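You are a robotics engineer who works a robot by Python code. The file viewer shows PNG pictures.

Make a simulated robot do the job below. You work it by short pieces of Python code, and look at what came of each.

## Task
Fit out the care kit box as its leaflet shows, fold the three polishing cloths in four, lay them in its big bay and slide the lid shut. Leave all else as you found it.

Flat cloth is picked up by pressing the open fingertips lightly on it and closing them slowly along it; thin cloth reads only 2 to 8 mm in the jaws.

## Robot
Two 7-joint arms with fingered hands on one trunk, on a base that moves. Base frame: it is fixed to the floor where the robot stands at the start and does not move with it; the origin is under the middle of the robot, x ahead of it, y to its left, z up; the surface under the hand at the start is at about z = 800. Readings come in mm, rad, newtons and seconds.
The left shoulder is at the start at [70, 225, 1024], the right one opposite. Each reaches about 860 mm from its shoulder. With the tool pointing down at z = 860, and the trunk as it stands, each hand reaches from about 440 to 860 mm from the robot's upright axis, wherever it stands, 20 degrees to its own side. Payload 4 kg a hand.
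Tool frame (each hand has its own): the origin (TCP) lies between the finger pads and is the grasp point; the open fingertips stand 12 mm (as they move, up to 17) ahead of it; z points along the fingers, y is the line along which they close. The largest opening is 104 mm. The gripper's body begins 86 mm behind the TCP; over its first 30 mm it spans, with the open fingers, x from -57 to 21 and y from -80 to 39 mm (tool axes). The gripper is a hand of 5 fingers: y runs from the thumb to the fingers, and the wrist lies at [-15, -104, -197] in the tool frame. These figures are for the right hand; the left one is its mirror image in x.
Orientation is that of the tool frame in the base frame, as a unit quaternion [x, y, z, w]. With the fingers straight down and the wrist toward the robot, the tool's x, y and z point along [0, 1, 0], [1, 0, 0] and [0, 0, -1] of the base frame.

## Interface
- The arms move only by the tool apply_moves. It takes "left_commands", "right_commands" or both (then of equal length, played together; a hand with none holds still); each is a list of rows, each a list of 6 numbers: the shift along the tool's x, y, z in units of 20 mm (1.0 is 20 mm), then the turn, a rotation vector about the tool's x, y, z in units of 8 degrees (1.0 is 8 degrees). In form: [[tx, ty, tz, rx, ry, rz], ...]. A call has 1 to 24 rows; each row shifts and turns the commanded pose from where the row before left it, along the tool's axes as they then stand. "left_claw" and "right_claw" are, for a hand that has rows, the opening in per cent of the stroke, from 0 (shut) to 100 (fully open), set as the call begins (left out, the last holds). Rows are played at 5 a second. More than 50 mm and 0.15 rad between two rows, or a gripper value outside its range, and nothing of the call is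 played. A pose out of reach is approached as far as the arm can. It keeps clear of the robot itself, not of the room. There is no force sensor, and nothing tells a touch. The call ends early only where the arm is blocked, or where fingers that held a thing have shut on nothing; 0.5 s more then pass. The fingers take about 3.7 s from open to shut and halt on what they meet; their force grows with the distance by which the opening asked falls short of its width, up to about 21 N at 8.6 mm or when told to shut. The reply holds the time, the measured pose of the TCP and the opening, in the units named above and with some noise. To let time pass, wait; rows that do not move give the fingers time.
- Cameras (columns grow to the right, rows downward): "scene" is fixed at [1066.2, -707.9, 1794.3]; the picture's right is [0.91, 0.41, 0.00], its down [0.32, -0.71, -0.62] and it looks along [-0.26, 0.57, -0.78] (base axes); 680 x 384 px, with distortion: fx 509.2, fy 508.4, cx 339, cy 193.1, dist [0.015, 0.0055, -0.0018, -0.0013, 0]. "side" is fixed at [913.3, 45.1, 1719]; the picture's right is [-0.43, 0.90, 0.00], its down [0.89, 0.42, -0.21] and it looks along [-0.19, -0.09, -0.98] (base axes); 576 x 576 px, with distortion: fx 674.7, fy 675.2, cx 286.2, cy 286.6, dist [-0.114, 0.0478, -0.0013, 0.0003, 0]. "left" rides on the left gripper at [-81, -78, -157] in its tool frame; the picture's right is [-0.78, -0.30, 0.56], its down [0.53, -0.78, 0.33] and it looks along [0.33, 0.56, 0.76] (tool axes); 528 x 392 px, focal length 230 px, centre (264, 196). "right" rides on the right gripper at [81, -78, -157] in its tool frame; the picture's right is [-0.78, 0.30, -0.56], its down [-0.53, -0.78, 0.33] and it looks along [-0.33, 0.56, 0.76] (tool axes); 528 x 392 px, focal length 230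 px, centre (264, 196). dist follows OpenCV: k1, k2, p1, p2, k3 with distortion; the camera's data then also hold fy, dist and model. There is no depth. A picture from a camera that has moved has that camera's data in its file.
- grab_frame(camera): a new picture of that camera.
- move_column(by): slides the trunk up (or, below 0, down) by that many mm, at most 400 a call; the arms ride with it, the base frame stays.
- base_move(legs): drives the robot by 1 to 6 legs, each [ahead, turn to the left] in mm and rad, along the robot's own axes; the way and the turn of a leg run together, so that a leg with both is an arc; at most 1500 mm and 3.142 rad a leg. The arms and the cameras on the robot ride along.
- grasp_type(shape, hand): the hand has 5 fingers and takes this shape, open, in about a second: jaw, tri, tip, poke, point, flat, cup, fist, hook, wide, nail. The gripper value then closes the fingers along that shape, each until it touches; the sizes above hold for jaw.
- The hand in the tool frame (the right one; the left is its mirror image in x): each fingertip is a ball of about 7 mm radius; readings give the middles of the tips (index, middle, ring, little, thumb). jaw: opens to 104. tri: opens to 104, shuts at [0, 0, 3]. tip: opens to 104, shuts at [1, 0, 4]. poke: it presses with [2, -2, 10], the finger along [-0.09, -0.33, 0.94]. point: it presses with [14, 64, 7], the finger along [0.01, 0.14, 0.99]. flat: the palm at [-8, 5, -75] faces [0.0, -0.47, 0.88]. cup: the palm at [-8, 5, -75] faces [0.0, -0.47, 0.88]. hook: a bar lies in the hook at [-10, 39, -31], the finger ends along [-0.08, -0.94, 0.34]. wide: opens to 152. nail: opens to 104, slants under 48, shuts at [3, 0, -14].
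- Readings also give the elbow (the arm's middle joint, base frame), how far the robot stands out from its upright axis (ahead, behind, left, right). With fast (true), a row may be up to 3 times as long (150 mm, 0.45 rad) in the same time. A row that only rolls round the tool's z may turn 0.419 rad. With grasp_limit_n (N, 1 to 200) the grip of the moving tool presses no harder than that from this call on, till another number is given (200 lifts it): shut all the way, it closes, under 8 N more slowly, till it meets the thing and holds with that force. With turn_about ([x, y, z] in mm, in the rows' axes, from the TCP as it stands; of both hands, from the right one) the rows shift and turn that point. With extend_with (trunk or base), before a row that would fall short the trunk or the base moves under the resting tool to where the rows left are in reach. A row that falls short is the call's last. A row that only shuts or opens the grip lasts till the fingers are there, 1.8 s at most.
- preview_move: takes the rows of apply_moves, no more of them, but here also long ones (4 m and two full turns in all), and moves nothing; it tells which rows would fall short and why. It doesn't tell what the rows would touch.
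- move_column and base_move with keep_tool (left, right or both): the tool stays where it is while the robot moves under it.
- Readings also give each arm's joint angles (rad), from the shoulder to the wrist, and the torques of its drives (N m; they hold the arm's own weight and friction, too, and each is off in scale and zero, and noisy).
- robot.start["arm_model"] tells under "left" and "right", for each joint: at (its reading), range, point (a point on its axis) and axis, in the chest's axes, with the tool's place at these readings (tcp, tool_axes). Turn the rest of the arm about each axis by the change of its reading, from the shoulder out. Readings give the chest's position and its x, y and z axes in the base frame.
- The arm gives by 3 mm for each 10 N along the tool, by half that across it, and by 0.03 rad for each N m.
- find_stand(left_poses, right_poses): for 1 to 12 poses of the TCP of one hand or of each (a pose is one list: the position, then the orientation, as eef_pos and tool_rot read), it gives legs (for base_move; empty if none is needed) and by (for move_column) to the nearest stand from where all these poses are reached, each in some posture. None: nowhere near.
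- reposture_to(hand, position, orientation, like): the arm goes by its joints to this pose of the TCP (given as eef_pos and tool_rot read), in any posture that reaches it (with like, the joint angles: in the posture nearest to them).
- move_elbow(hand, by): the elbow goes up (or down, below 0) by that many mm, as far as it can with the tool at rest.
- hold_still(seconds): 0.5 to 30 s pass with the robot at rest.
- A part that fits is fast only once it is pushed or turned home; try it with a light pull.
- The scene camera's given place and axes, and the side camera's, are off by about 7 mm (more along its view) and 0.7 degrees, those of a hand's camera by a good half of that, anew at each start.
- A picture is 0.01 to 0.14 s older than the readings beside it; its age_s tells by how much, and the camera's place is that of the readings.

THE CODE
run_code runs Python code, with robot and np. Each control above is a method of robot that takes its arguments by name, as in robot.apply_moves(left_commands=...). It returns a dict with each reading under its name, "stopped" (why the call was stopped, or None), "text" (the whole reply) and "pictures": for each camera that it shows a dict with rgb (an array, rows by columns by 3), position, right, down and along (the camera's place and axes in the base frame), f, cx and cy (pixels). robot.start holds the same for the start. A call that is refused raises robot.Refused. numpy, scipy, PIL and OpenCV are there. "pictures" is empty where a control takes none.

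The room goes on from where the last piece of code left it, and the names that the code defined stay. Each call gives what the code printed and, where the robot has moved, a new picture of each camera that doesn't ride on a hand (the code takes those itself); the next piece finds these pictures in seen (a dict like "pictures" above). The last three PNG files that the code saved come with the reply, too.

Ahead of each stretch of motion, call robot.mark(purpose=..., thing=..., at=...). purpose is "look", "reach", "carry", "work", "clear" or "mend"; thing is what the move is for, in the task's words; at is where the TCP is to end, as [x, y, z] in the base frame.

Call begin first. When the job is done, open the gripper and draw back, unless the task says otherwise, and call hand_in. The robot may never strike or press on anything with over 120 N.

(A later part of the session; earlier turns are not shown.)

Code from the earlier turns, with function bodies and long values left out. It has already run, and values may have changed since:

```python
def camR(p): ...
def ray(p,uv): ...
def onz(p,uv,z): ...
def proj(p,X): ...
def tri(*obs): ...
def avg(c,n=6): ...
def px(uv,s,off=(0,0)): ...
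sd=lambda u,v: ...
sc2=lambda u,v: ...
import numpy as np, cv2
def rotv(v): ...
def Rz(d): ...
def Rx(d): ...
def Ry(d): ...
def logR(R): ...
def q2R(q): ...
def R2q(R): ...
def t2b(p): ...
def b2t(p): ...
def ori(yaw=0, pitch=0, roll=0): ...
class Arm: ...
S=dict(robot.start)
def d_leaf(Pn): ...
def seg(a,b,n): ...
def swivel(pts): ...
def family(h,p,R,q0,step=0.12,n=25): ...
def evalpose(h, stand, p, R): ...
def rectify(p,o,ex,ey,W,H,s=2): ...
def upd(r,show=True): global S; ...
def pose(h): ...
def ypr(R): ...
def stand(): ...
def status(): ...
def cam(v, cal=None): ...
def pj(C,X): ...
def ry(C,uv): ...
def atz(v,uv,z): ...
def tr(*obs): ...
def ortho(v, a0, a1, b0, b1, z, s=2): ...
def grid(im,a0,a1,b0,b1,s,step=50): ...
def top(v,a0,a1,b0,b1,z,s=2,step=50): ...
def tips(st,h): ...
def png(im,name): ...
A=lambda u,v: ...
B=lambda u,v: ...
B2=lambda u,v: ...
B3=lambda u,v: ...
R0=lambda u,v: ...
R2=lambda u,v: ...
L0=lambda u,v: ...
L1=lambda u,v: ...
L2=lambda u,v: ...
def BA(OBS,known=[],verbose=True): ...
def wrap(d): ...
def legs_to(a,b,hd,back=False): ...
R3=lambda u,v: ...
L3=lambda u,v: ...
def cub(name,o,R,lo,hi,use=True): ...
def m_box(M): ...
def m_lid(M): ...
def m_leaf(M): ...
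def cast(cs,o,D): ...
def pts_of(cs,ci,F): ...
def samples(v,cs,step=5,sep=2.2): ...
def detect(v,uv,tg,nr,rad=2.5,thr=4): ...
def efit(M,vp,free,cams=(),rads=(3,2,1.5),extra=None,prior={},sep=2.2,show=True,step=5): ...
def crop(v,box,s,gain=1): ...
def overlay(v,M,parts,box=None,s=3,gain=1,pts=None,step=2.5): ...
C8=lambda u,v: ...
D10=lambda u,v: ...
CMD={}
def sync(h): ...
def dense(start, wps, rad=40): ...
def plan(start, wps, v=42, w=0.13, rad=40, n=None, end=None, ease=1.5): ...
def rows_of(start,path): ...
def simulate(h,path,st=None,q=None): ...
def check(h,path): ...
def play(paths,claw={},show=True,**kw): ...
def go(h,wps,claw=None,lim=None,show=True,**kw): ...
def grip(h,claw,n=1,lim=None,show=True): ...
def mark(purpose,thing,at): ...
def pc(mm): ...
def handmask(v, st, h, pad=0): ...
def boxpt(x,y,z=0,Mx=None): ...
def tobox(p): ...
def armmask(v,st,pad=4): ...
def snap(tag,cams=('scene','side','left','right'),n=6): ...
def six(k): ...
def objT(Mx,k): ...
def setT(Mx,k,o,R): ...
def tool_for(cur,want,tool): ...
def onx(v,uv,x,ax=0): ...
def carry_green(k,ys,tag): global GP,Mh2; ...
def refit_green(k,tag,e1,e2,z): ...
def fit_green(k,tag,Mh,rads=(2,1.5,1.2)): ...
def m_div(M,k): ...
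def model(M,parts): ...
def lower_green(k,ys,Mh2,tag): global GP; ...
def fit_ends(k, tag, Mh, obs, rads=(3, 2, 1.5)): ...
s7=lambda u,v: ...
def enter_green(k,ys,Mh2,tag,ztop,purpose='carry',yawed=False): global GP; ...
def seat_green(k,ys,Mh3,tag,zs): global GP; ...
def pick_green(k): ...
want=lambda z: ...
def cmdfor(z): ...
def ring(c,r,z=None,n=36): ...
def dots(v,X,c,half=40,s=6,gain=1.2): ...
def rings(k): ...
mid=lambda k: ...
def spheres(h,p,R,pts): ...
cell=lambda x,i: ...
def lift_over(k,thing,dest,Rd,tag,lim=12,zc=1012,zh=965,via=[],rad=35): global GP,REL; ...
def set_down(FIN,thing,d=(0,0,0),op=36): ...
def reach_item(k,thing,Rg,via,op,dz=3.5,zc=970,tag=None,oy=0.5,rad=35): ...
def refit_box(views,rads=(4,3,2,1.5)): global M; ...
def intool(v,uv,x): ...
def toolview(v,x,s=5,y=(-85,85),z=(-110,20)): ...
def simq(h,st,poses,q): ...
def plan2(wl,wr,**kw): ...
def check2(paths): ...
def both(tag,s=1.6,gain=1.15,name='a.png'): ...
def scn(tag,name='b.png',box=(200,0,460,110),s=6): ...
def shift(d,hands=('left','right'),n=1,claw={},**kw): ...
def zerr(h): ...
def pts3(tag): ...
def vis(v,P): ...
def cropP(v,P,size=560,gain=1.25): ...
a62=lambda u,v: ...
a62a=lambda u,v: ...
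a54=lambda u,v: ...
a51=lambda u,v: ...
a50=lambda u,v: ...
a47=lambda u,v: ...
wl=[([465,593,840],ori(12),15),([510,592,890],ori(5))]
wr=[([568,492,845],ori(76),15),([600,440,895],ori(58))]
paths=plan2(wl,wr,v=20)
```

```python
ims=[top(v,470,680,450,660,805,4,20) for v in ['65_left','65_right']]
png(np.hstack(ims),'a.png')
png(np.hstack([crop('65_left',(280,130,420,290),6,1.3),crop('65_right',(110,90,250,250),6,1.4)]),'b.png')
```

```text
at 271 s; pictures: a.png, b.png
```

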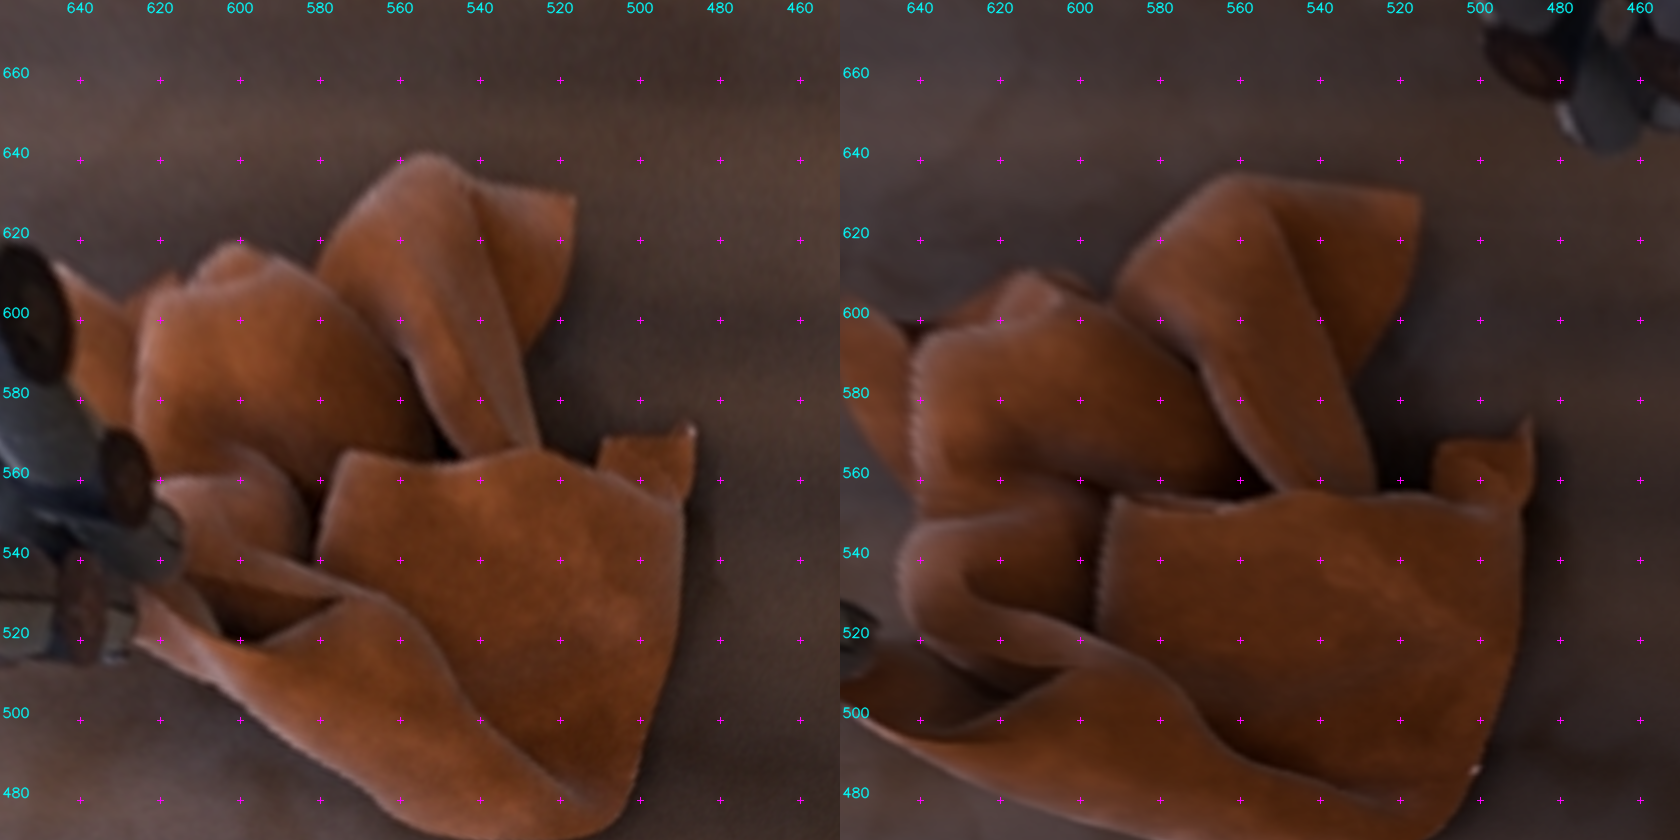

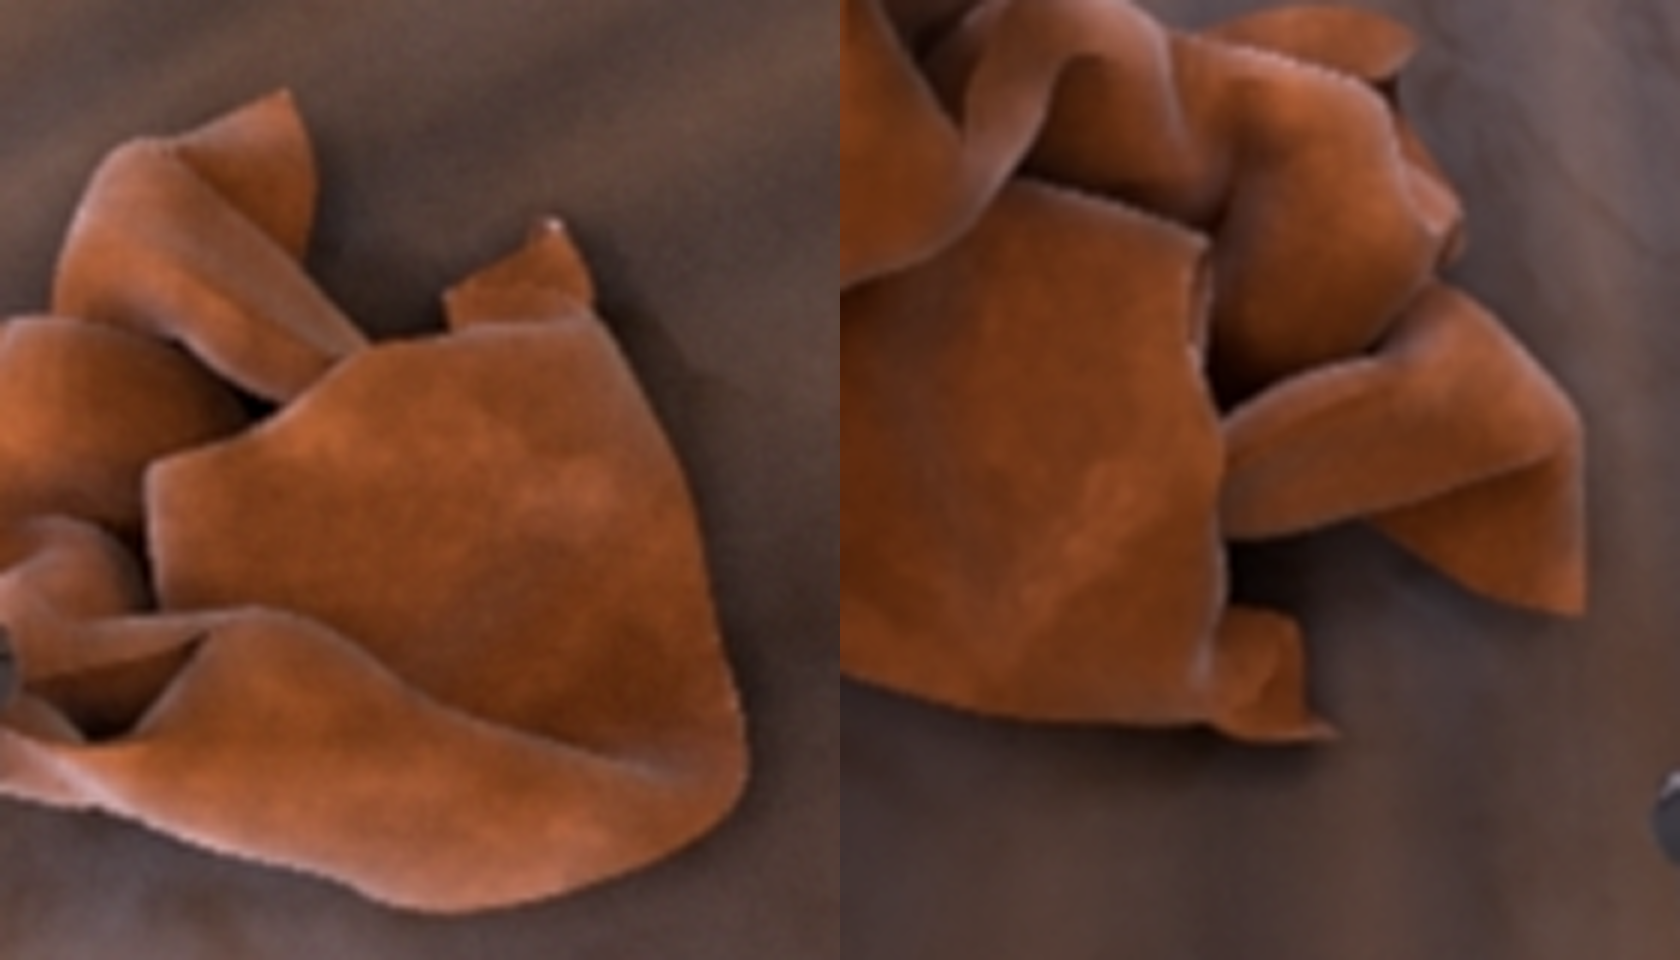

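```python
for pl,yl,pt in [((700,470,1235),-25,25),((680,470,1235),-30,15),((720,460,1235),-20,35)]:
    wl=[([560,585,1020],ori(-5,8),80),(pl,ori(yl,pt))]
    wr=[([640,300,930],ori(65,20),60),([660,230,950],ori(72,45))]
    paths=plan2(wl,wr,v=36); check2(paths)
```

```text
sim left rows 14 ikerr 0.000 leaflet 665 swivel 76..103 (end 76) reach 358 limit 0.11 q [1.42, 1.04, -1.12, 2.08, 1.05, -0.97, 0.67]
sim right rows 14 ikerr 0.000 leaflet 71 swivel 74..123 (end 123) reach 482 limit 0.30 q [1.41, 0.75, -2.26, 1.57, 0.94, 0.7, 0.33]
preview: ['every row is in reach']
sim left rows 13 ikerr 0.000 leaflet 665 swivel 75..103 (end 75) reach 376 limit 0.10 q [1.49, 1.0, -1.11, 2.02, 1.3, -1.13, 0.48]
sim right rows 13 ikerr 0.000 leaflet 72 swivel 74..123 (end 123) reach 482 limit 0.30 q [1.42, 0.75, -2.27, 1.57, 0.95, 0.71, 0.32]
preview: ['every row is in reach']
sim left rows 14 ikerr 0.000 leaflet 657 swivel 77..103 (end 77) reach 344 limit 0.11 q [1.34, 1.02, -1.14, 2.14, 0.69, -0.9, 0.92]
sim right rows 14 ikerr 0.000 leaflet 71 swivel 74..123 (end 123) reach 482 limit 0.30 q [1.41, 0.75, -2.26, 1.57, 0.94, 0.7, 0.33]
preview: ['every row is in reach']
at 271 s; pictures: scene, side
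```

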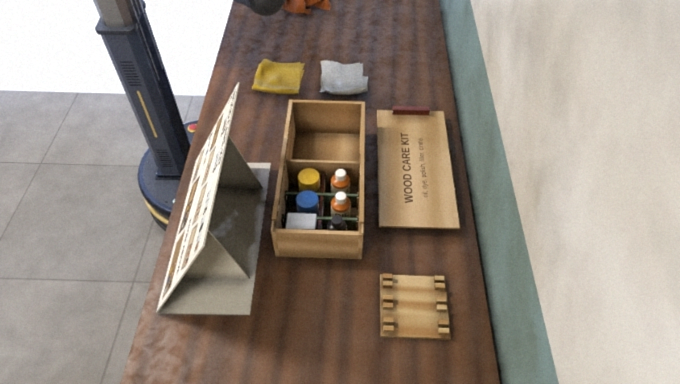

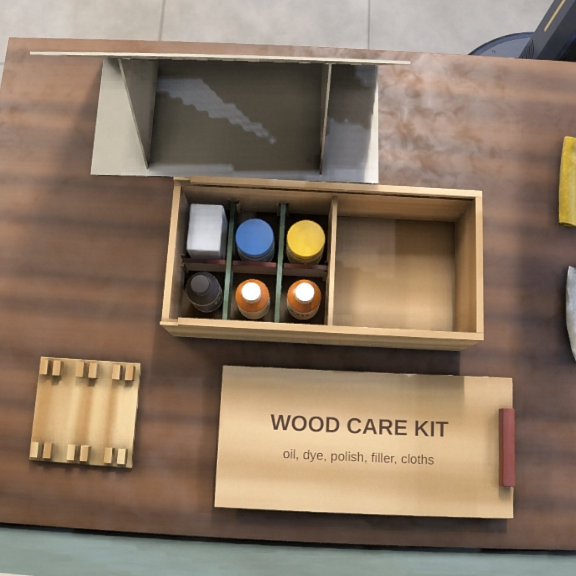

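```python
mark('work','orange cloth',[690,545,1200])
wl=[([565,585,1020],ori(-3,8),80),([690,545,1200],ori(-12,18))]
wr=[([620,375,925],ori(50,35))]
paths=plan2(wl,wr,v=28)
if check2(paths): play(paths,{'right':pc(50)})
both('66')
```

```text
sim left rows 15 ikerr 0.000 leaflet 665 swivel 78..103 (end 78) reach 353 limit 0.12 q [1.38, 1.16, -1.13, 2.1, 1.02, -1.1, 0.76]
sim right rows 15 ikerr 0.000 leaflet 75 swivel 57..74 (end 57) reach 483 limit 0.57 q [0.59, 0.51, -1.26, 1.84, -0.14, -0.46, 0.92]
preview: ['every row is in reach']
t 274.6 stand [ 137.   286.2    2.1 1291.1]
  left [ 688.7  544.9 1200.3] [-11.7  18.1  -0.3] err [-1.3 -0.1  0.3] [-0.3 -0.1  0.2] w 0.0 elb [ 334.5  814.  1269. ] q [1.36, 1.16, -1.1, 2.11, 1.02, -1.1, 0.76]
  right [620.6 376.5 926. ] [49.7 34.8  0.2] err [0.6 1.5 1. ] [-0.   0.3 -0.1] w 50.2 elb [ 390.6  -73.8 1047. ] q [0.59, 0.51, -1.26, 1.84, -0.13, -0.47, 0.91]
at 279 s; pictures: scene, side, a.png
```

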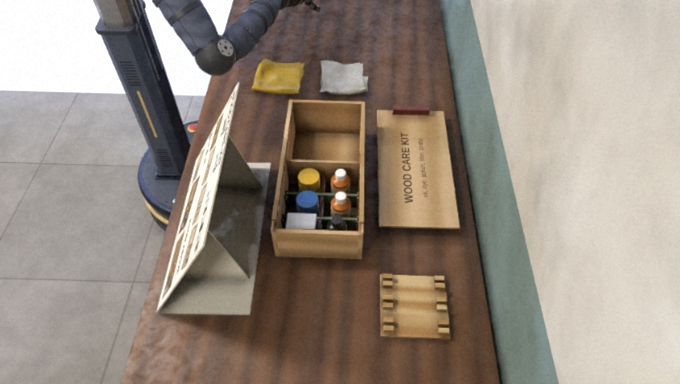

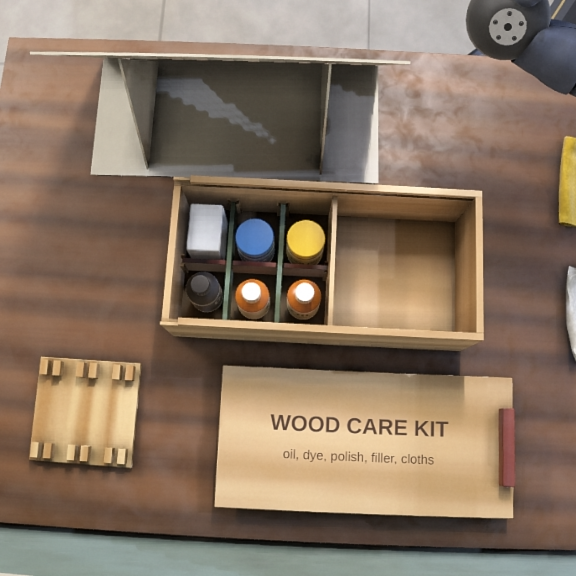

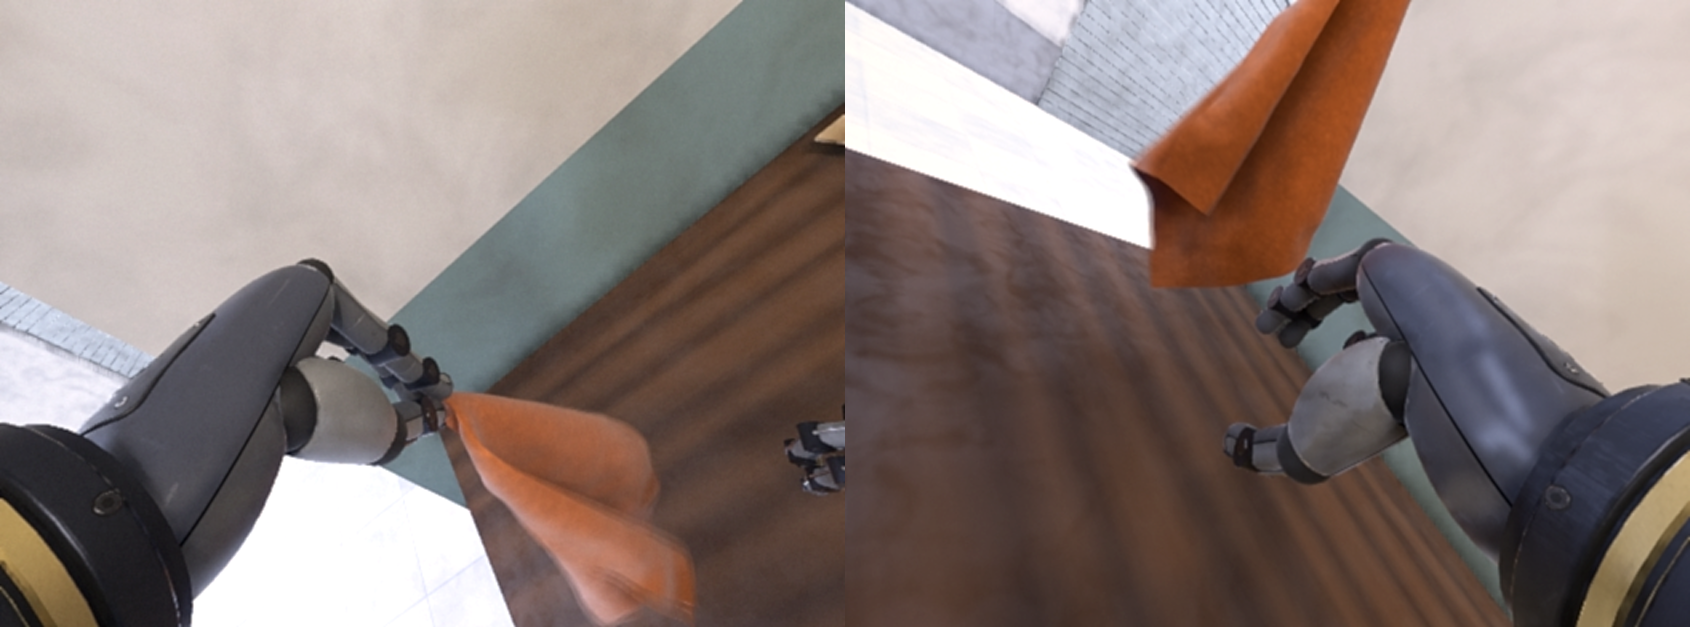

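```python
upd(robot.hold_still(seconds=3),False)
both('67')
png(np.hstack([crop('67_left',(260,220,460,392),4.5,1.2),crop('67_right',(160,20,360,192),4.5,1.3)]),'b.png')
```

```text
at 282 s; pictures: scene, side, a.png, b.png
```

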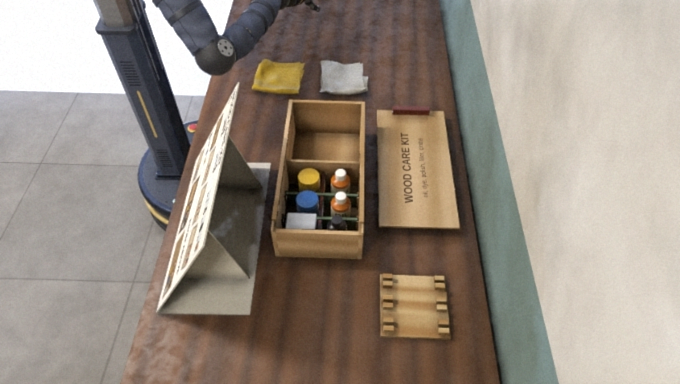

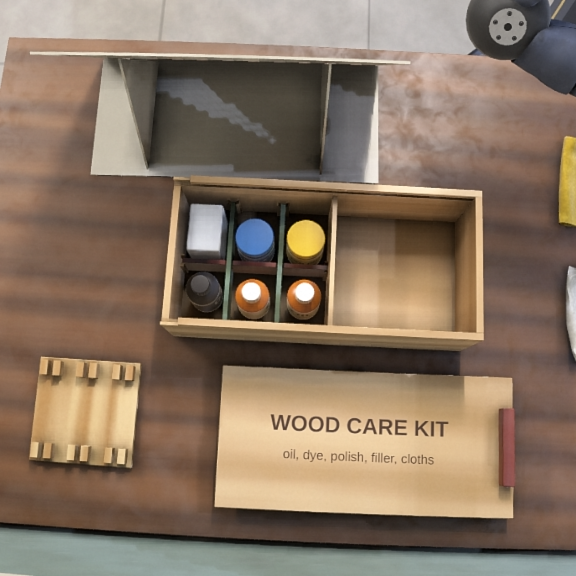

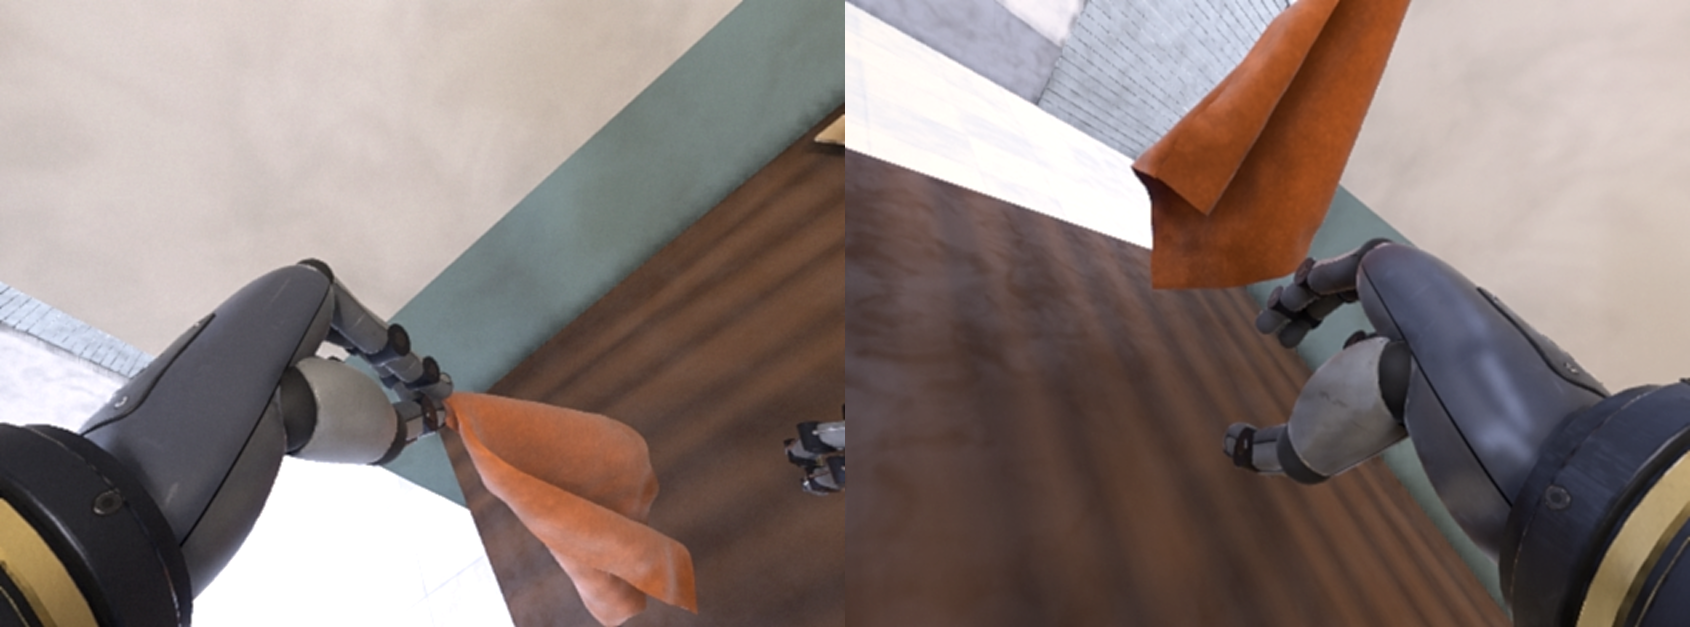

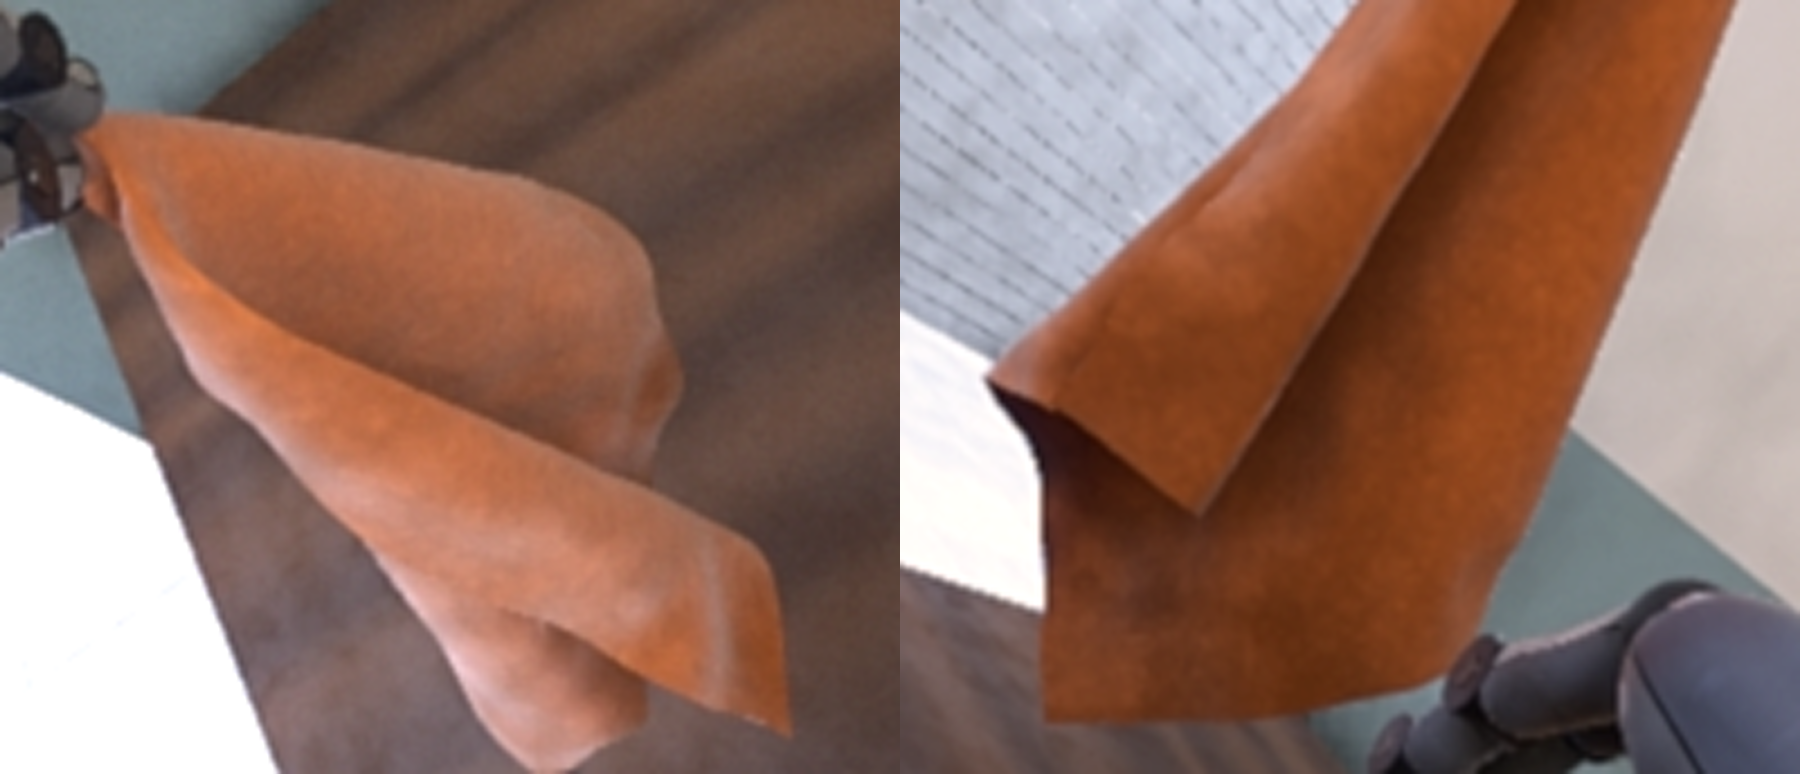

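```python
l67=lambda u,v:('67_left',(260+u/4.5,220+v/4.5)); r67=lambda u,v:('67_right',(160+(u-900)/4.5,20+v/4.5))
print('corner',tr(l67(792,737),r67(1198,515)))
def match(p,poly,f):
    best=None
    for (a,b) in zip(poly[:-1],poly[1:]):
        for t in np.linspace(0,1,40):
            uv=np.array(a)*(1-t)+np.array(b)*t; X,e=tr(p,f(*uv))
            if best is None or max(e)<best[1]: best=(X,max(e),uv.round())
    return best
e1=[(792,737),(783,640),(770,565),(745,538),(640,482),(400,390),(250,310),(130,200)]
e2=[(792,737),(700,700),(600,655),(545,622),(490,605)]
for uv in [(1250,435),(1300,355),(1400,190),(1500,25)]: print('edge up',match(r67(*uv),e1,l67),match(r67(*uv),e2,l67)[1])
for uv in [(1150,478),(1100,440),(1060,410)]: print('edge down',match(r67(*uv),e2,l67),match(r67(*uv),e1,l67)[1])
print('lobe',tr(l67(535,772),r67(987,378)))
print(cam('67_right')['o'],cam('67_left')['o'])
```

```text
corner (array([622.6, 511. , 951.8]), [21.3, 21.3])
edge up (array([647.1, 507.4, 973.7]), 0.0, array([699., 514.])) 17.7
edge up (array([647. , 509.4, 996.1]), 0.0, array([670., 498.])) 17.5
edge up (array([ 649.3,  516.7, 1039.1]), 0.0, array([585., 461.])) 17.0
edge up (array([ 654.2,  526.8, 1080.5]), 0.0, array([468., 416.])) 16.6
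edge down (array([672.5, 571. , 934.9]), 8.5, array([496., 607.])) 0.1
edge down (array([657.6, 567.7, 938.3]), 0.0, array([532., 618.])) 0.1
edge down (array([620.2, 537.8, 948.4]), 0.0, array([709., 704.])) 0.1
lobe (array([631.1, 591.3, 932.6]), [1.2, 1.2])
[ 459.5  309.1 1008.7] [ 553.9  487.6 1326.7]
at 282 s; pictures: none, as the robot has not moved
```

```python
print('corner',match(r67(1198,515),e1,l67))
for uv in [(1150,478),(1100,440),(1060,410),(1020,395)]: print('edge down',match(r67(*uv),e1,l67))
print('tip',match(l67(792,737),[(1198,515),(1060,410),(987,378)],r67))
print('bottom',match(r67(1043,722),[(648,720),(640,482),(682,385),(655,280)],l67))
```

```text
corner (array([646.3, 504.9, 950. ]), 0.0, array([732., 531.]))
edge down (array([629.1, 507.4, 952.2]), 0.1, array([776., 602.]))
edge down (array([617.9, 516. , 952.4]), 0.1, array([786., 667.]))
edge down (array([609.7, 523.1, 952.3]), 0.1, array([790., 720.]))
edge down (array([605.1, 527. , 949.7]), 2.6, array([792., 737.]))
tip (array([607.2, 525.4, 951.4]), 0.1, array([1045.,  403.]))
bottom (array([677.3, 539.1, 854.9]), 0.2, array([642., 555.]))
at 282 s; pictures: none, as the robot has not moved
```

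```python
e3=[(110,115),(300,135),(520,175),(610,215),(650,260),(660,320),(682,385),(660,440),(640,482)]
for uv in [(1730,5),(1650,220),(1570,430),(1510,560),(1480,640),(1430,683),(1310,712),(1180,722)]: print(uv,match(r67(*uv),e3,l67))
png(top('67_left',540,820,420,680,950,3,20),'a.png')
```

```text
(1730, 5) (array([ 707.6,  521.6, 1129.4]), 0.0, array([261., 131.]))
(1650, 220) (array([ 714.5,  503.6, 1080. ]), 0.0, array([396., 152.]))
(1570, 430) (array([ 719.4,  483.2, 1026.6]), 0.0, array([520., 175.]))
(1510, 560) (array([746.6, 487.2, 987.6]), 0.0, array([497., 171.]))
(1480, 640) (array([755.5, 481.9, 961.7]), 0.4, array([520., 175.]))
(1430, 683) (array([728.5, 469.1, 946.1]), 0.0, array([621., 228.]))
(1310, 712) (array([706.9, 481.5, 917.7]), 0.1, array([664., 332.]))
(1180, 722) (array([692.2, 506.9, 887.4]), 0.0, array([660., 440.]))
at 282 s; pictures: a.png
```

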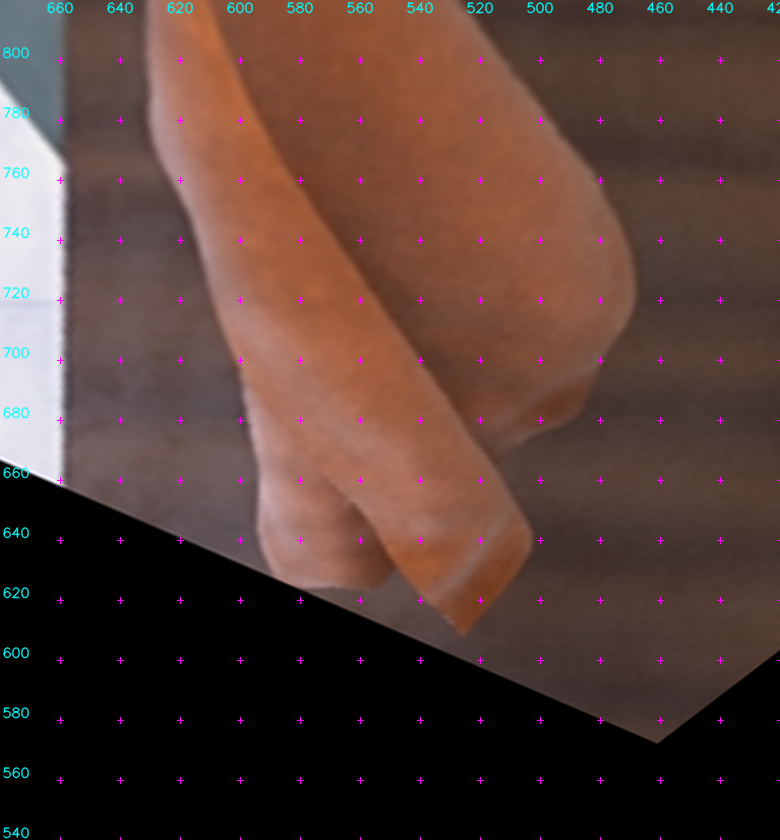

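```python
for s in (75,-75): print(s,ori(30,0,s)[:,2].round(2),ori(30,0,s)[:,1].round(2))
Rg=[ori(30,0,s) for s in (75,-75) if ori(30,0,s)[1,2]>0][0]
Tg=np.array([633,515,970.])
pre=Tg-60*Rg[:,2]; print(pre,ypr(Rg))
path=plan(CMD['right'],[(pre-25*Rg[:,2],Rg,20),(pre,Rg)],v=25,w=0.13)
ok=check('right',path); q=simulate('right',path); simulate('right',plan(path[-1],[(Tg,Rg)]),q=q)
```

```text
75 [-0.5  0.8 -0.3] [0.9 0.5 0. ]
-75 [ 0.5 -0.8 -0.3] [0.9 0.5 0. ]
[662.  464.8 985.5] [30.  0. 75.]
sim right rows 14 ikerr 0.000 leaflet 70 swivel 58..122 (end 120) reach 558 limit 0.31 q [1.39, 0.14, -2.23, 1.16, 1.01, 0.59, 1.92]
preview: every row is in reach
sim right rows 14 ikerr 0.000 leaflet 70 swivel 58..122 (end 120) reach 558 limit 0.31 q [1.39, 0.14, -2.23, 1.16, 1.01, 0.59, 1.92]
sim right rows 3 ikerr 0.000 leaflet 237 swivel 113..118 (end 113) reach 561 limit 0.35 q [1.31, 0.06, -2.16, 1.14, 1.06, 0.49, 1.81]
at 282 s; pictures: scene, side
```

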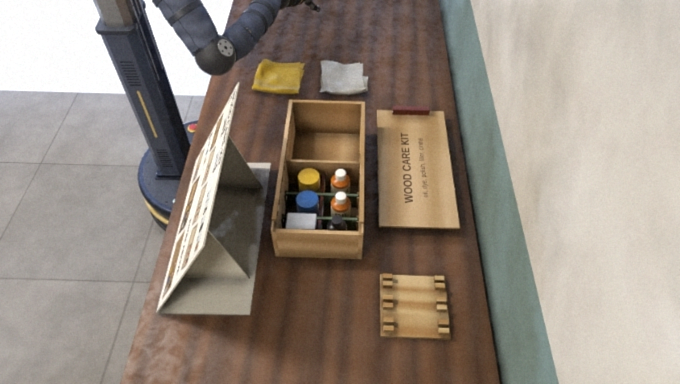

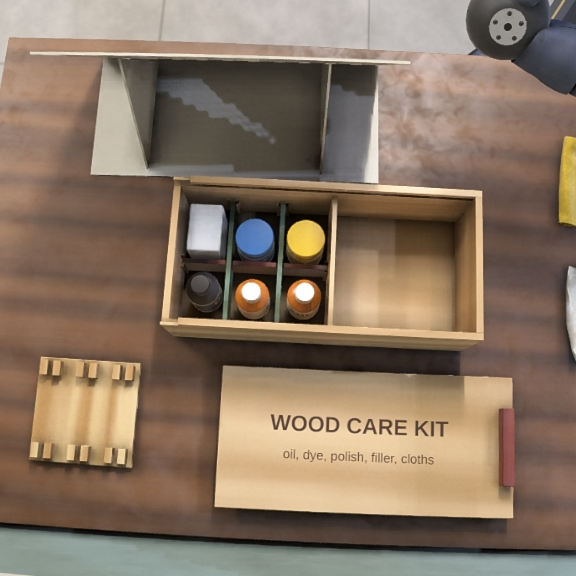

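```python
mark('reach','orange cloth',Tg)
play({'right':path},{'right':pc(40)})
both('68')
png(np.hstack([crop('68_left',(300,220,528,392),4,1.2),crop('68_right',(130,120,358,292),4,1.3)]),'b.png')
print(tips(S,'right'))
```

```text
t 285.7 stand [ 137.3  285.8    2.1 1290.6]
  right [663.6 466.2 986.9] [30.  -0.1 75. ] err [1.6 1.4 1.4] [-0.   0.1 -0. ] w 38.1 elb [ 532.9   33.8 1204. ] q [1.34, 0.18, -2.11, 1.15, 0.83, 0.52, 2.02]
[[683.6 485.3 994. ]
 [686.8 481.2 977. ]
 [687.6 410.6 977.2]
 [690.8 402.7 968.5]
 [637.9 454.5 986.1]]
at 288 s; pictures: scene, side, a.png, b.png
```

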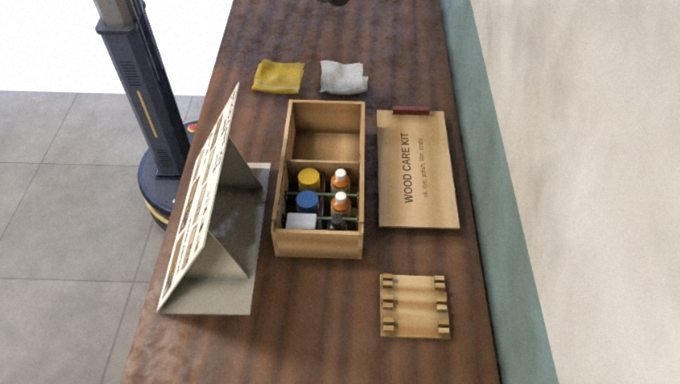

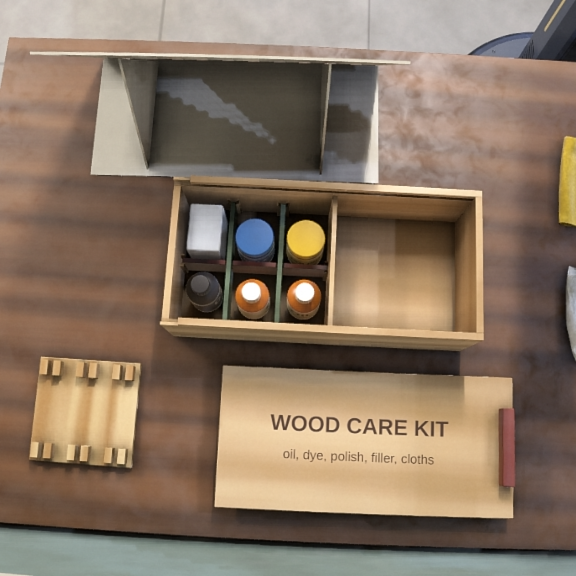

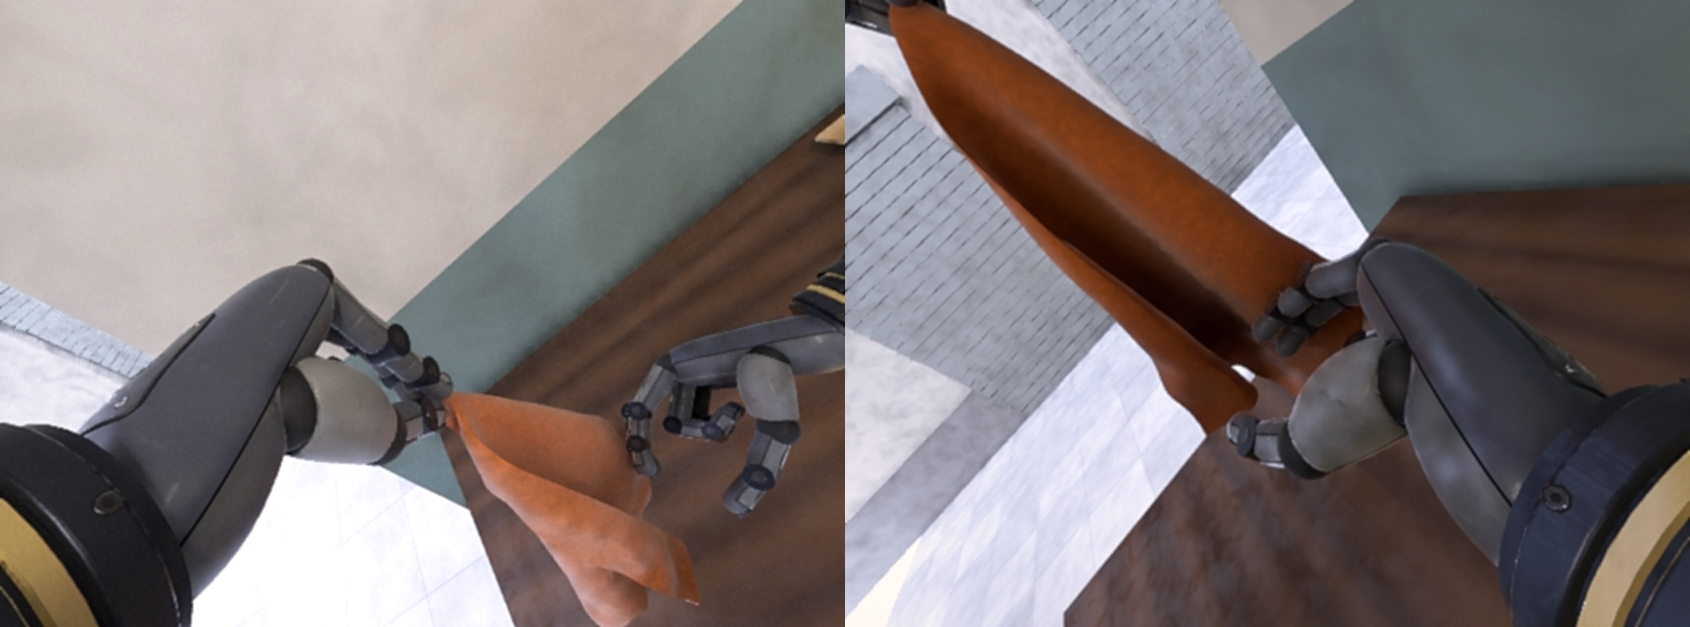

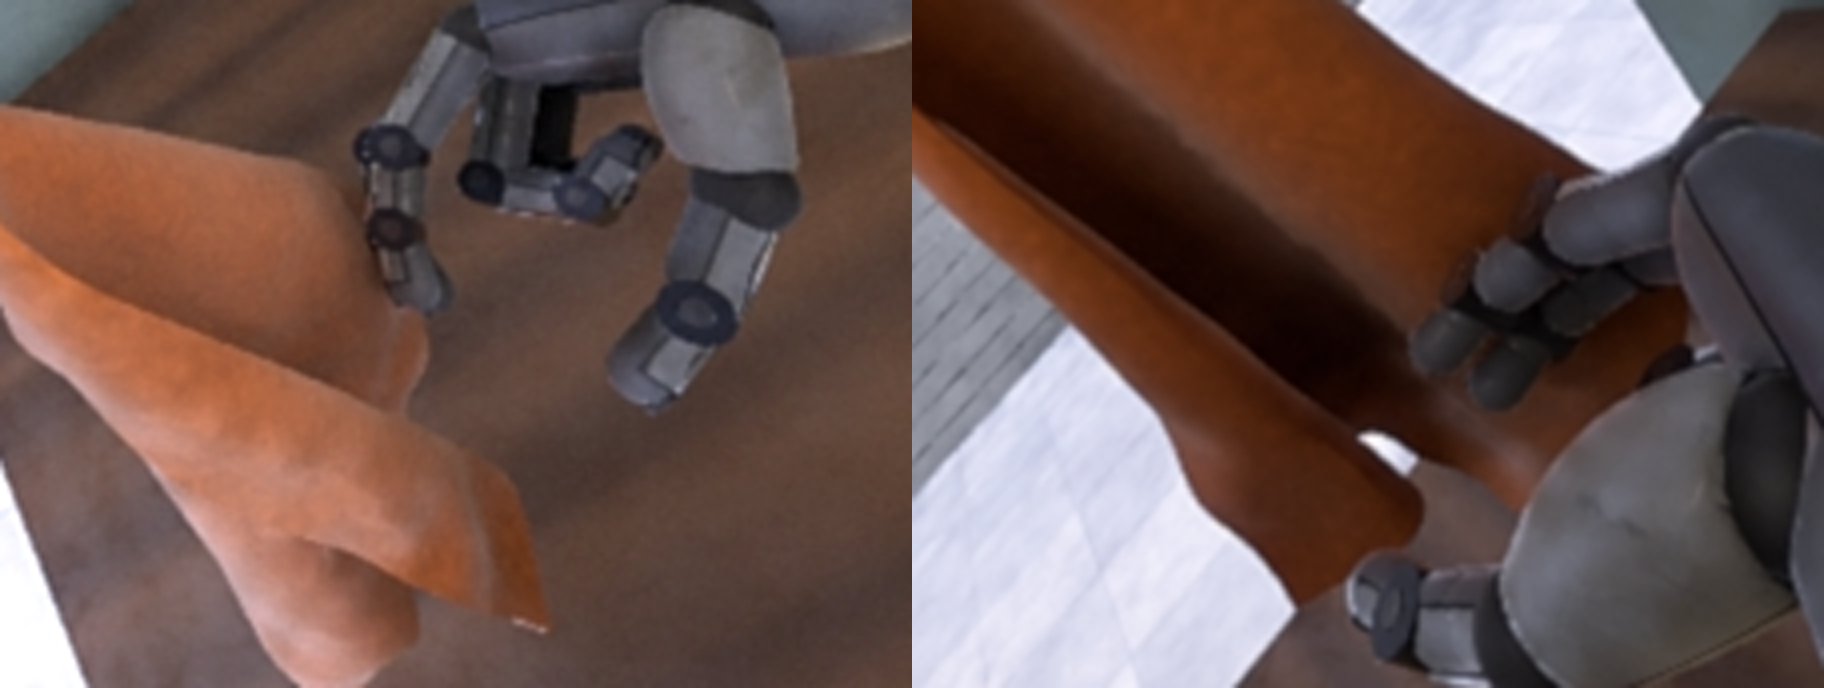

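```python
snap('69',('left','right'))
l68=lambda u,v:('69_left',(300+u/4,220+v/4)); r68=lambda u,v:('69_right',(130+(u-912)/4,120+v/4))
png(np.hstack([crop('69_left',(340,290,450,392),8,1.2),crop('69_right',(170,185,280,287),8,1.6)]),'a.png')
png(crop('69_right',(10,0,290,290),4.5,1.7),'b.png')
print('tip',tr(l68(548,632),r68(1297,607)))
pl=[(548,632),(490,615),(420,590),(330,545),(260,535),(150,440),(0,320)]
for uv in [(1255,545),(1205,510),(1165,425),(1080,340)]: print(uv,match(r68(*uv),pl,l68))
pr=[(548,632),(535,540),(510,480),(470,452),(400,415),(200,325),(60,270),(0,235)]
for uv in [(1370,565),(1420,520),(1400,470),(1280,385),(1100,250)]: print(uv,match(r68(*uv),pr,l68))
```

```text
tip (array([610.4, 520.7, 951.6]), [0.0, 0.0])
(1255, 545) (array([616.2, 528.7, 969.2]), 0.1, array([491., 615.]))
(1205, 510) (array([616.4, 530. , 986.9]), 0.1, array([470., 608.]))
(1165, 425) (array([ 626.6,  540.1, 1006.4]), 0.0, array([388., 574.]))
(1080, 340) (array([ 631. ,  544.3, 1036.3]), 0.0, array([325., 544.]))
(1370, 565) (array([632.4, 505.4, 953.2]), 0.1, array([526., 518.]))
(1420, 520) (array([649.1, 504.4, 950.3]), 0.1, array([484., 462.]))
(1400, 470) (array([655.9, 508.6, 962.3]), 0.0, array([445., 439.]))
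(1280, 385) (array([ 653.5,  511.2, 1003.3]), 0.1, array([405., 418.]))
(1100, 250) (array([ 651.9,  516.7, 1054.1]), 0.1, array([333., 385.]))
at 288 s; pictures: a.png, b.png
```

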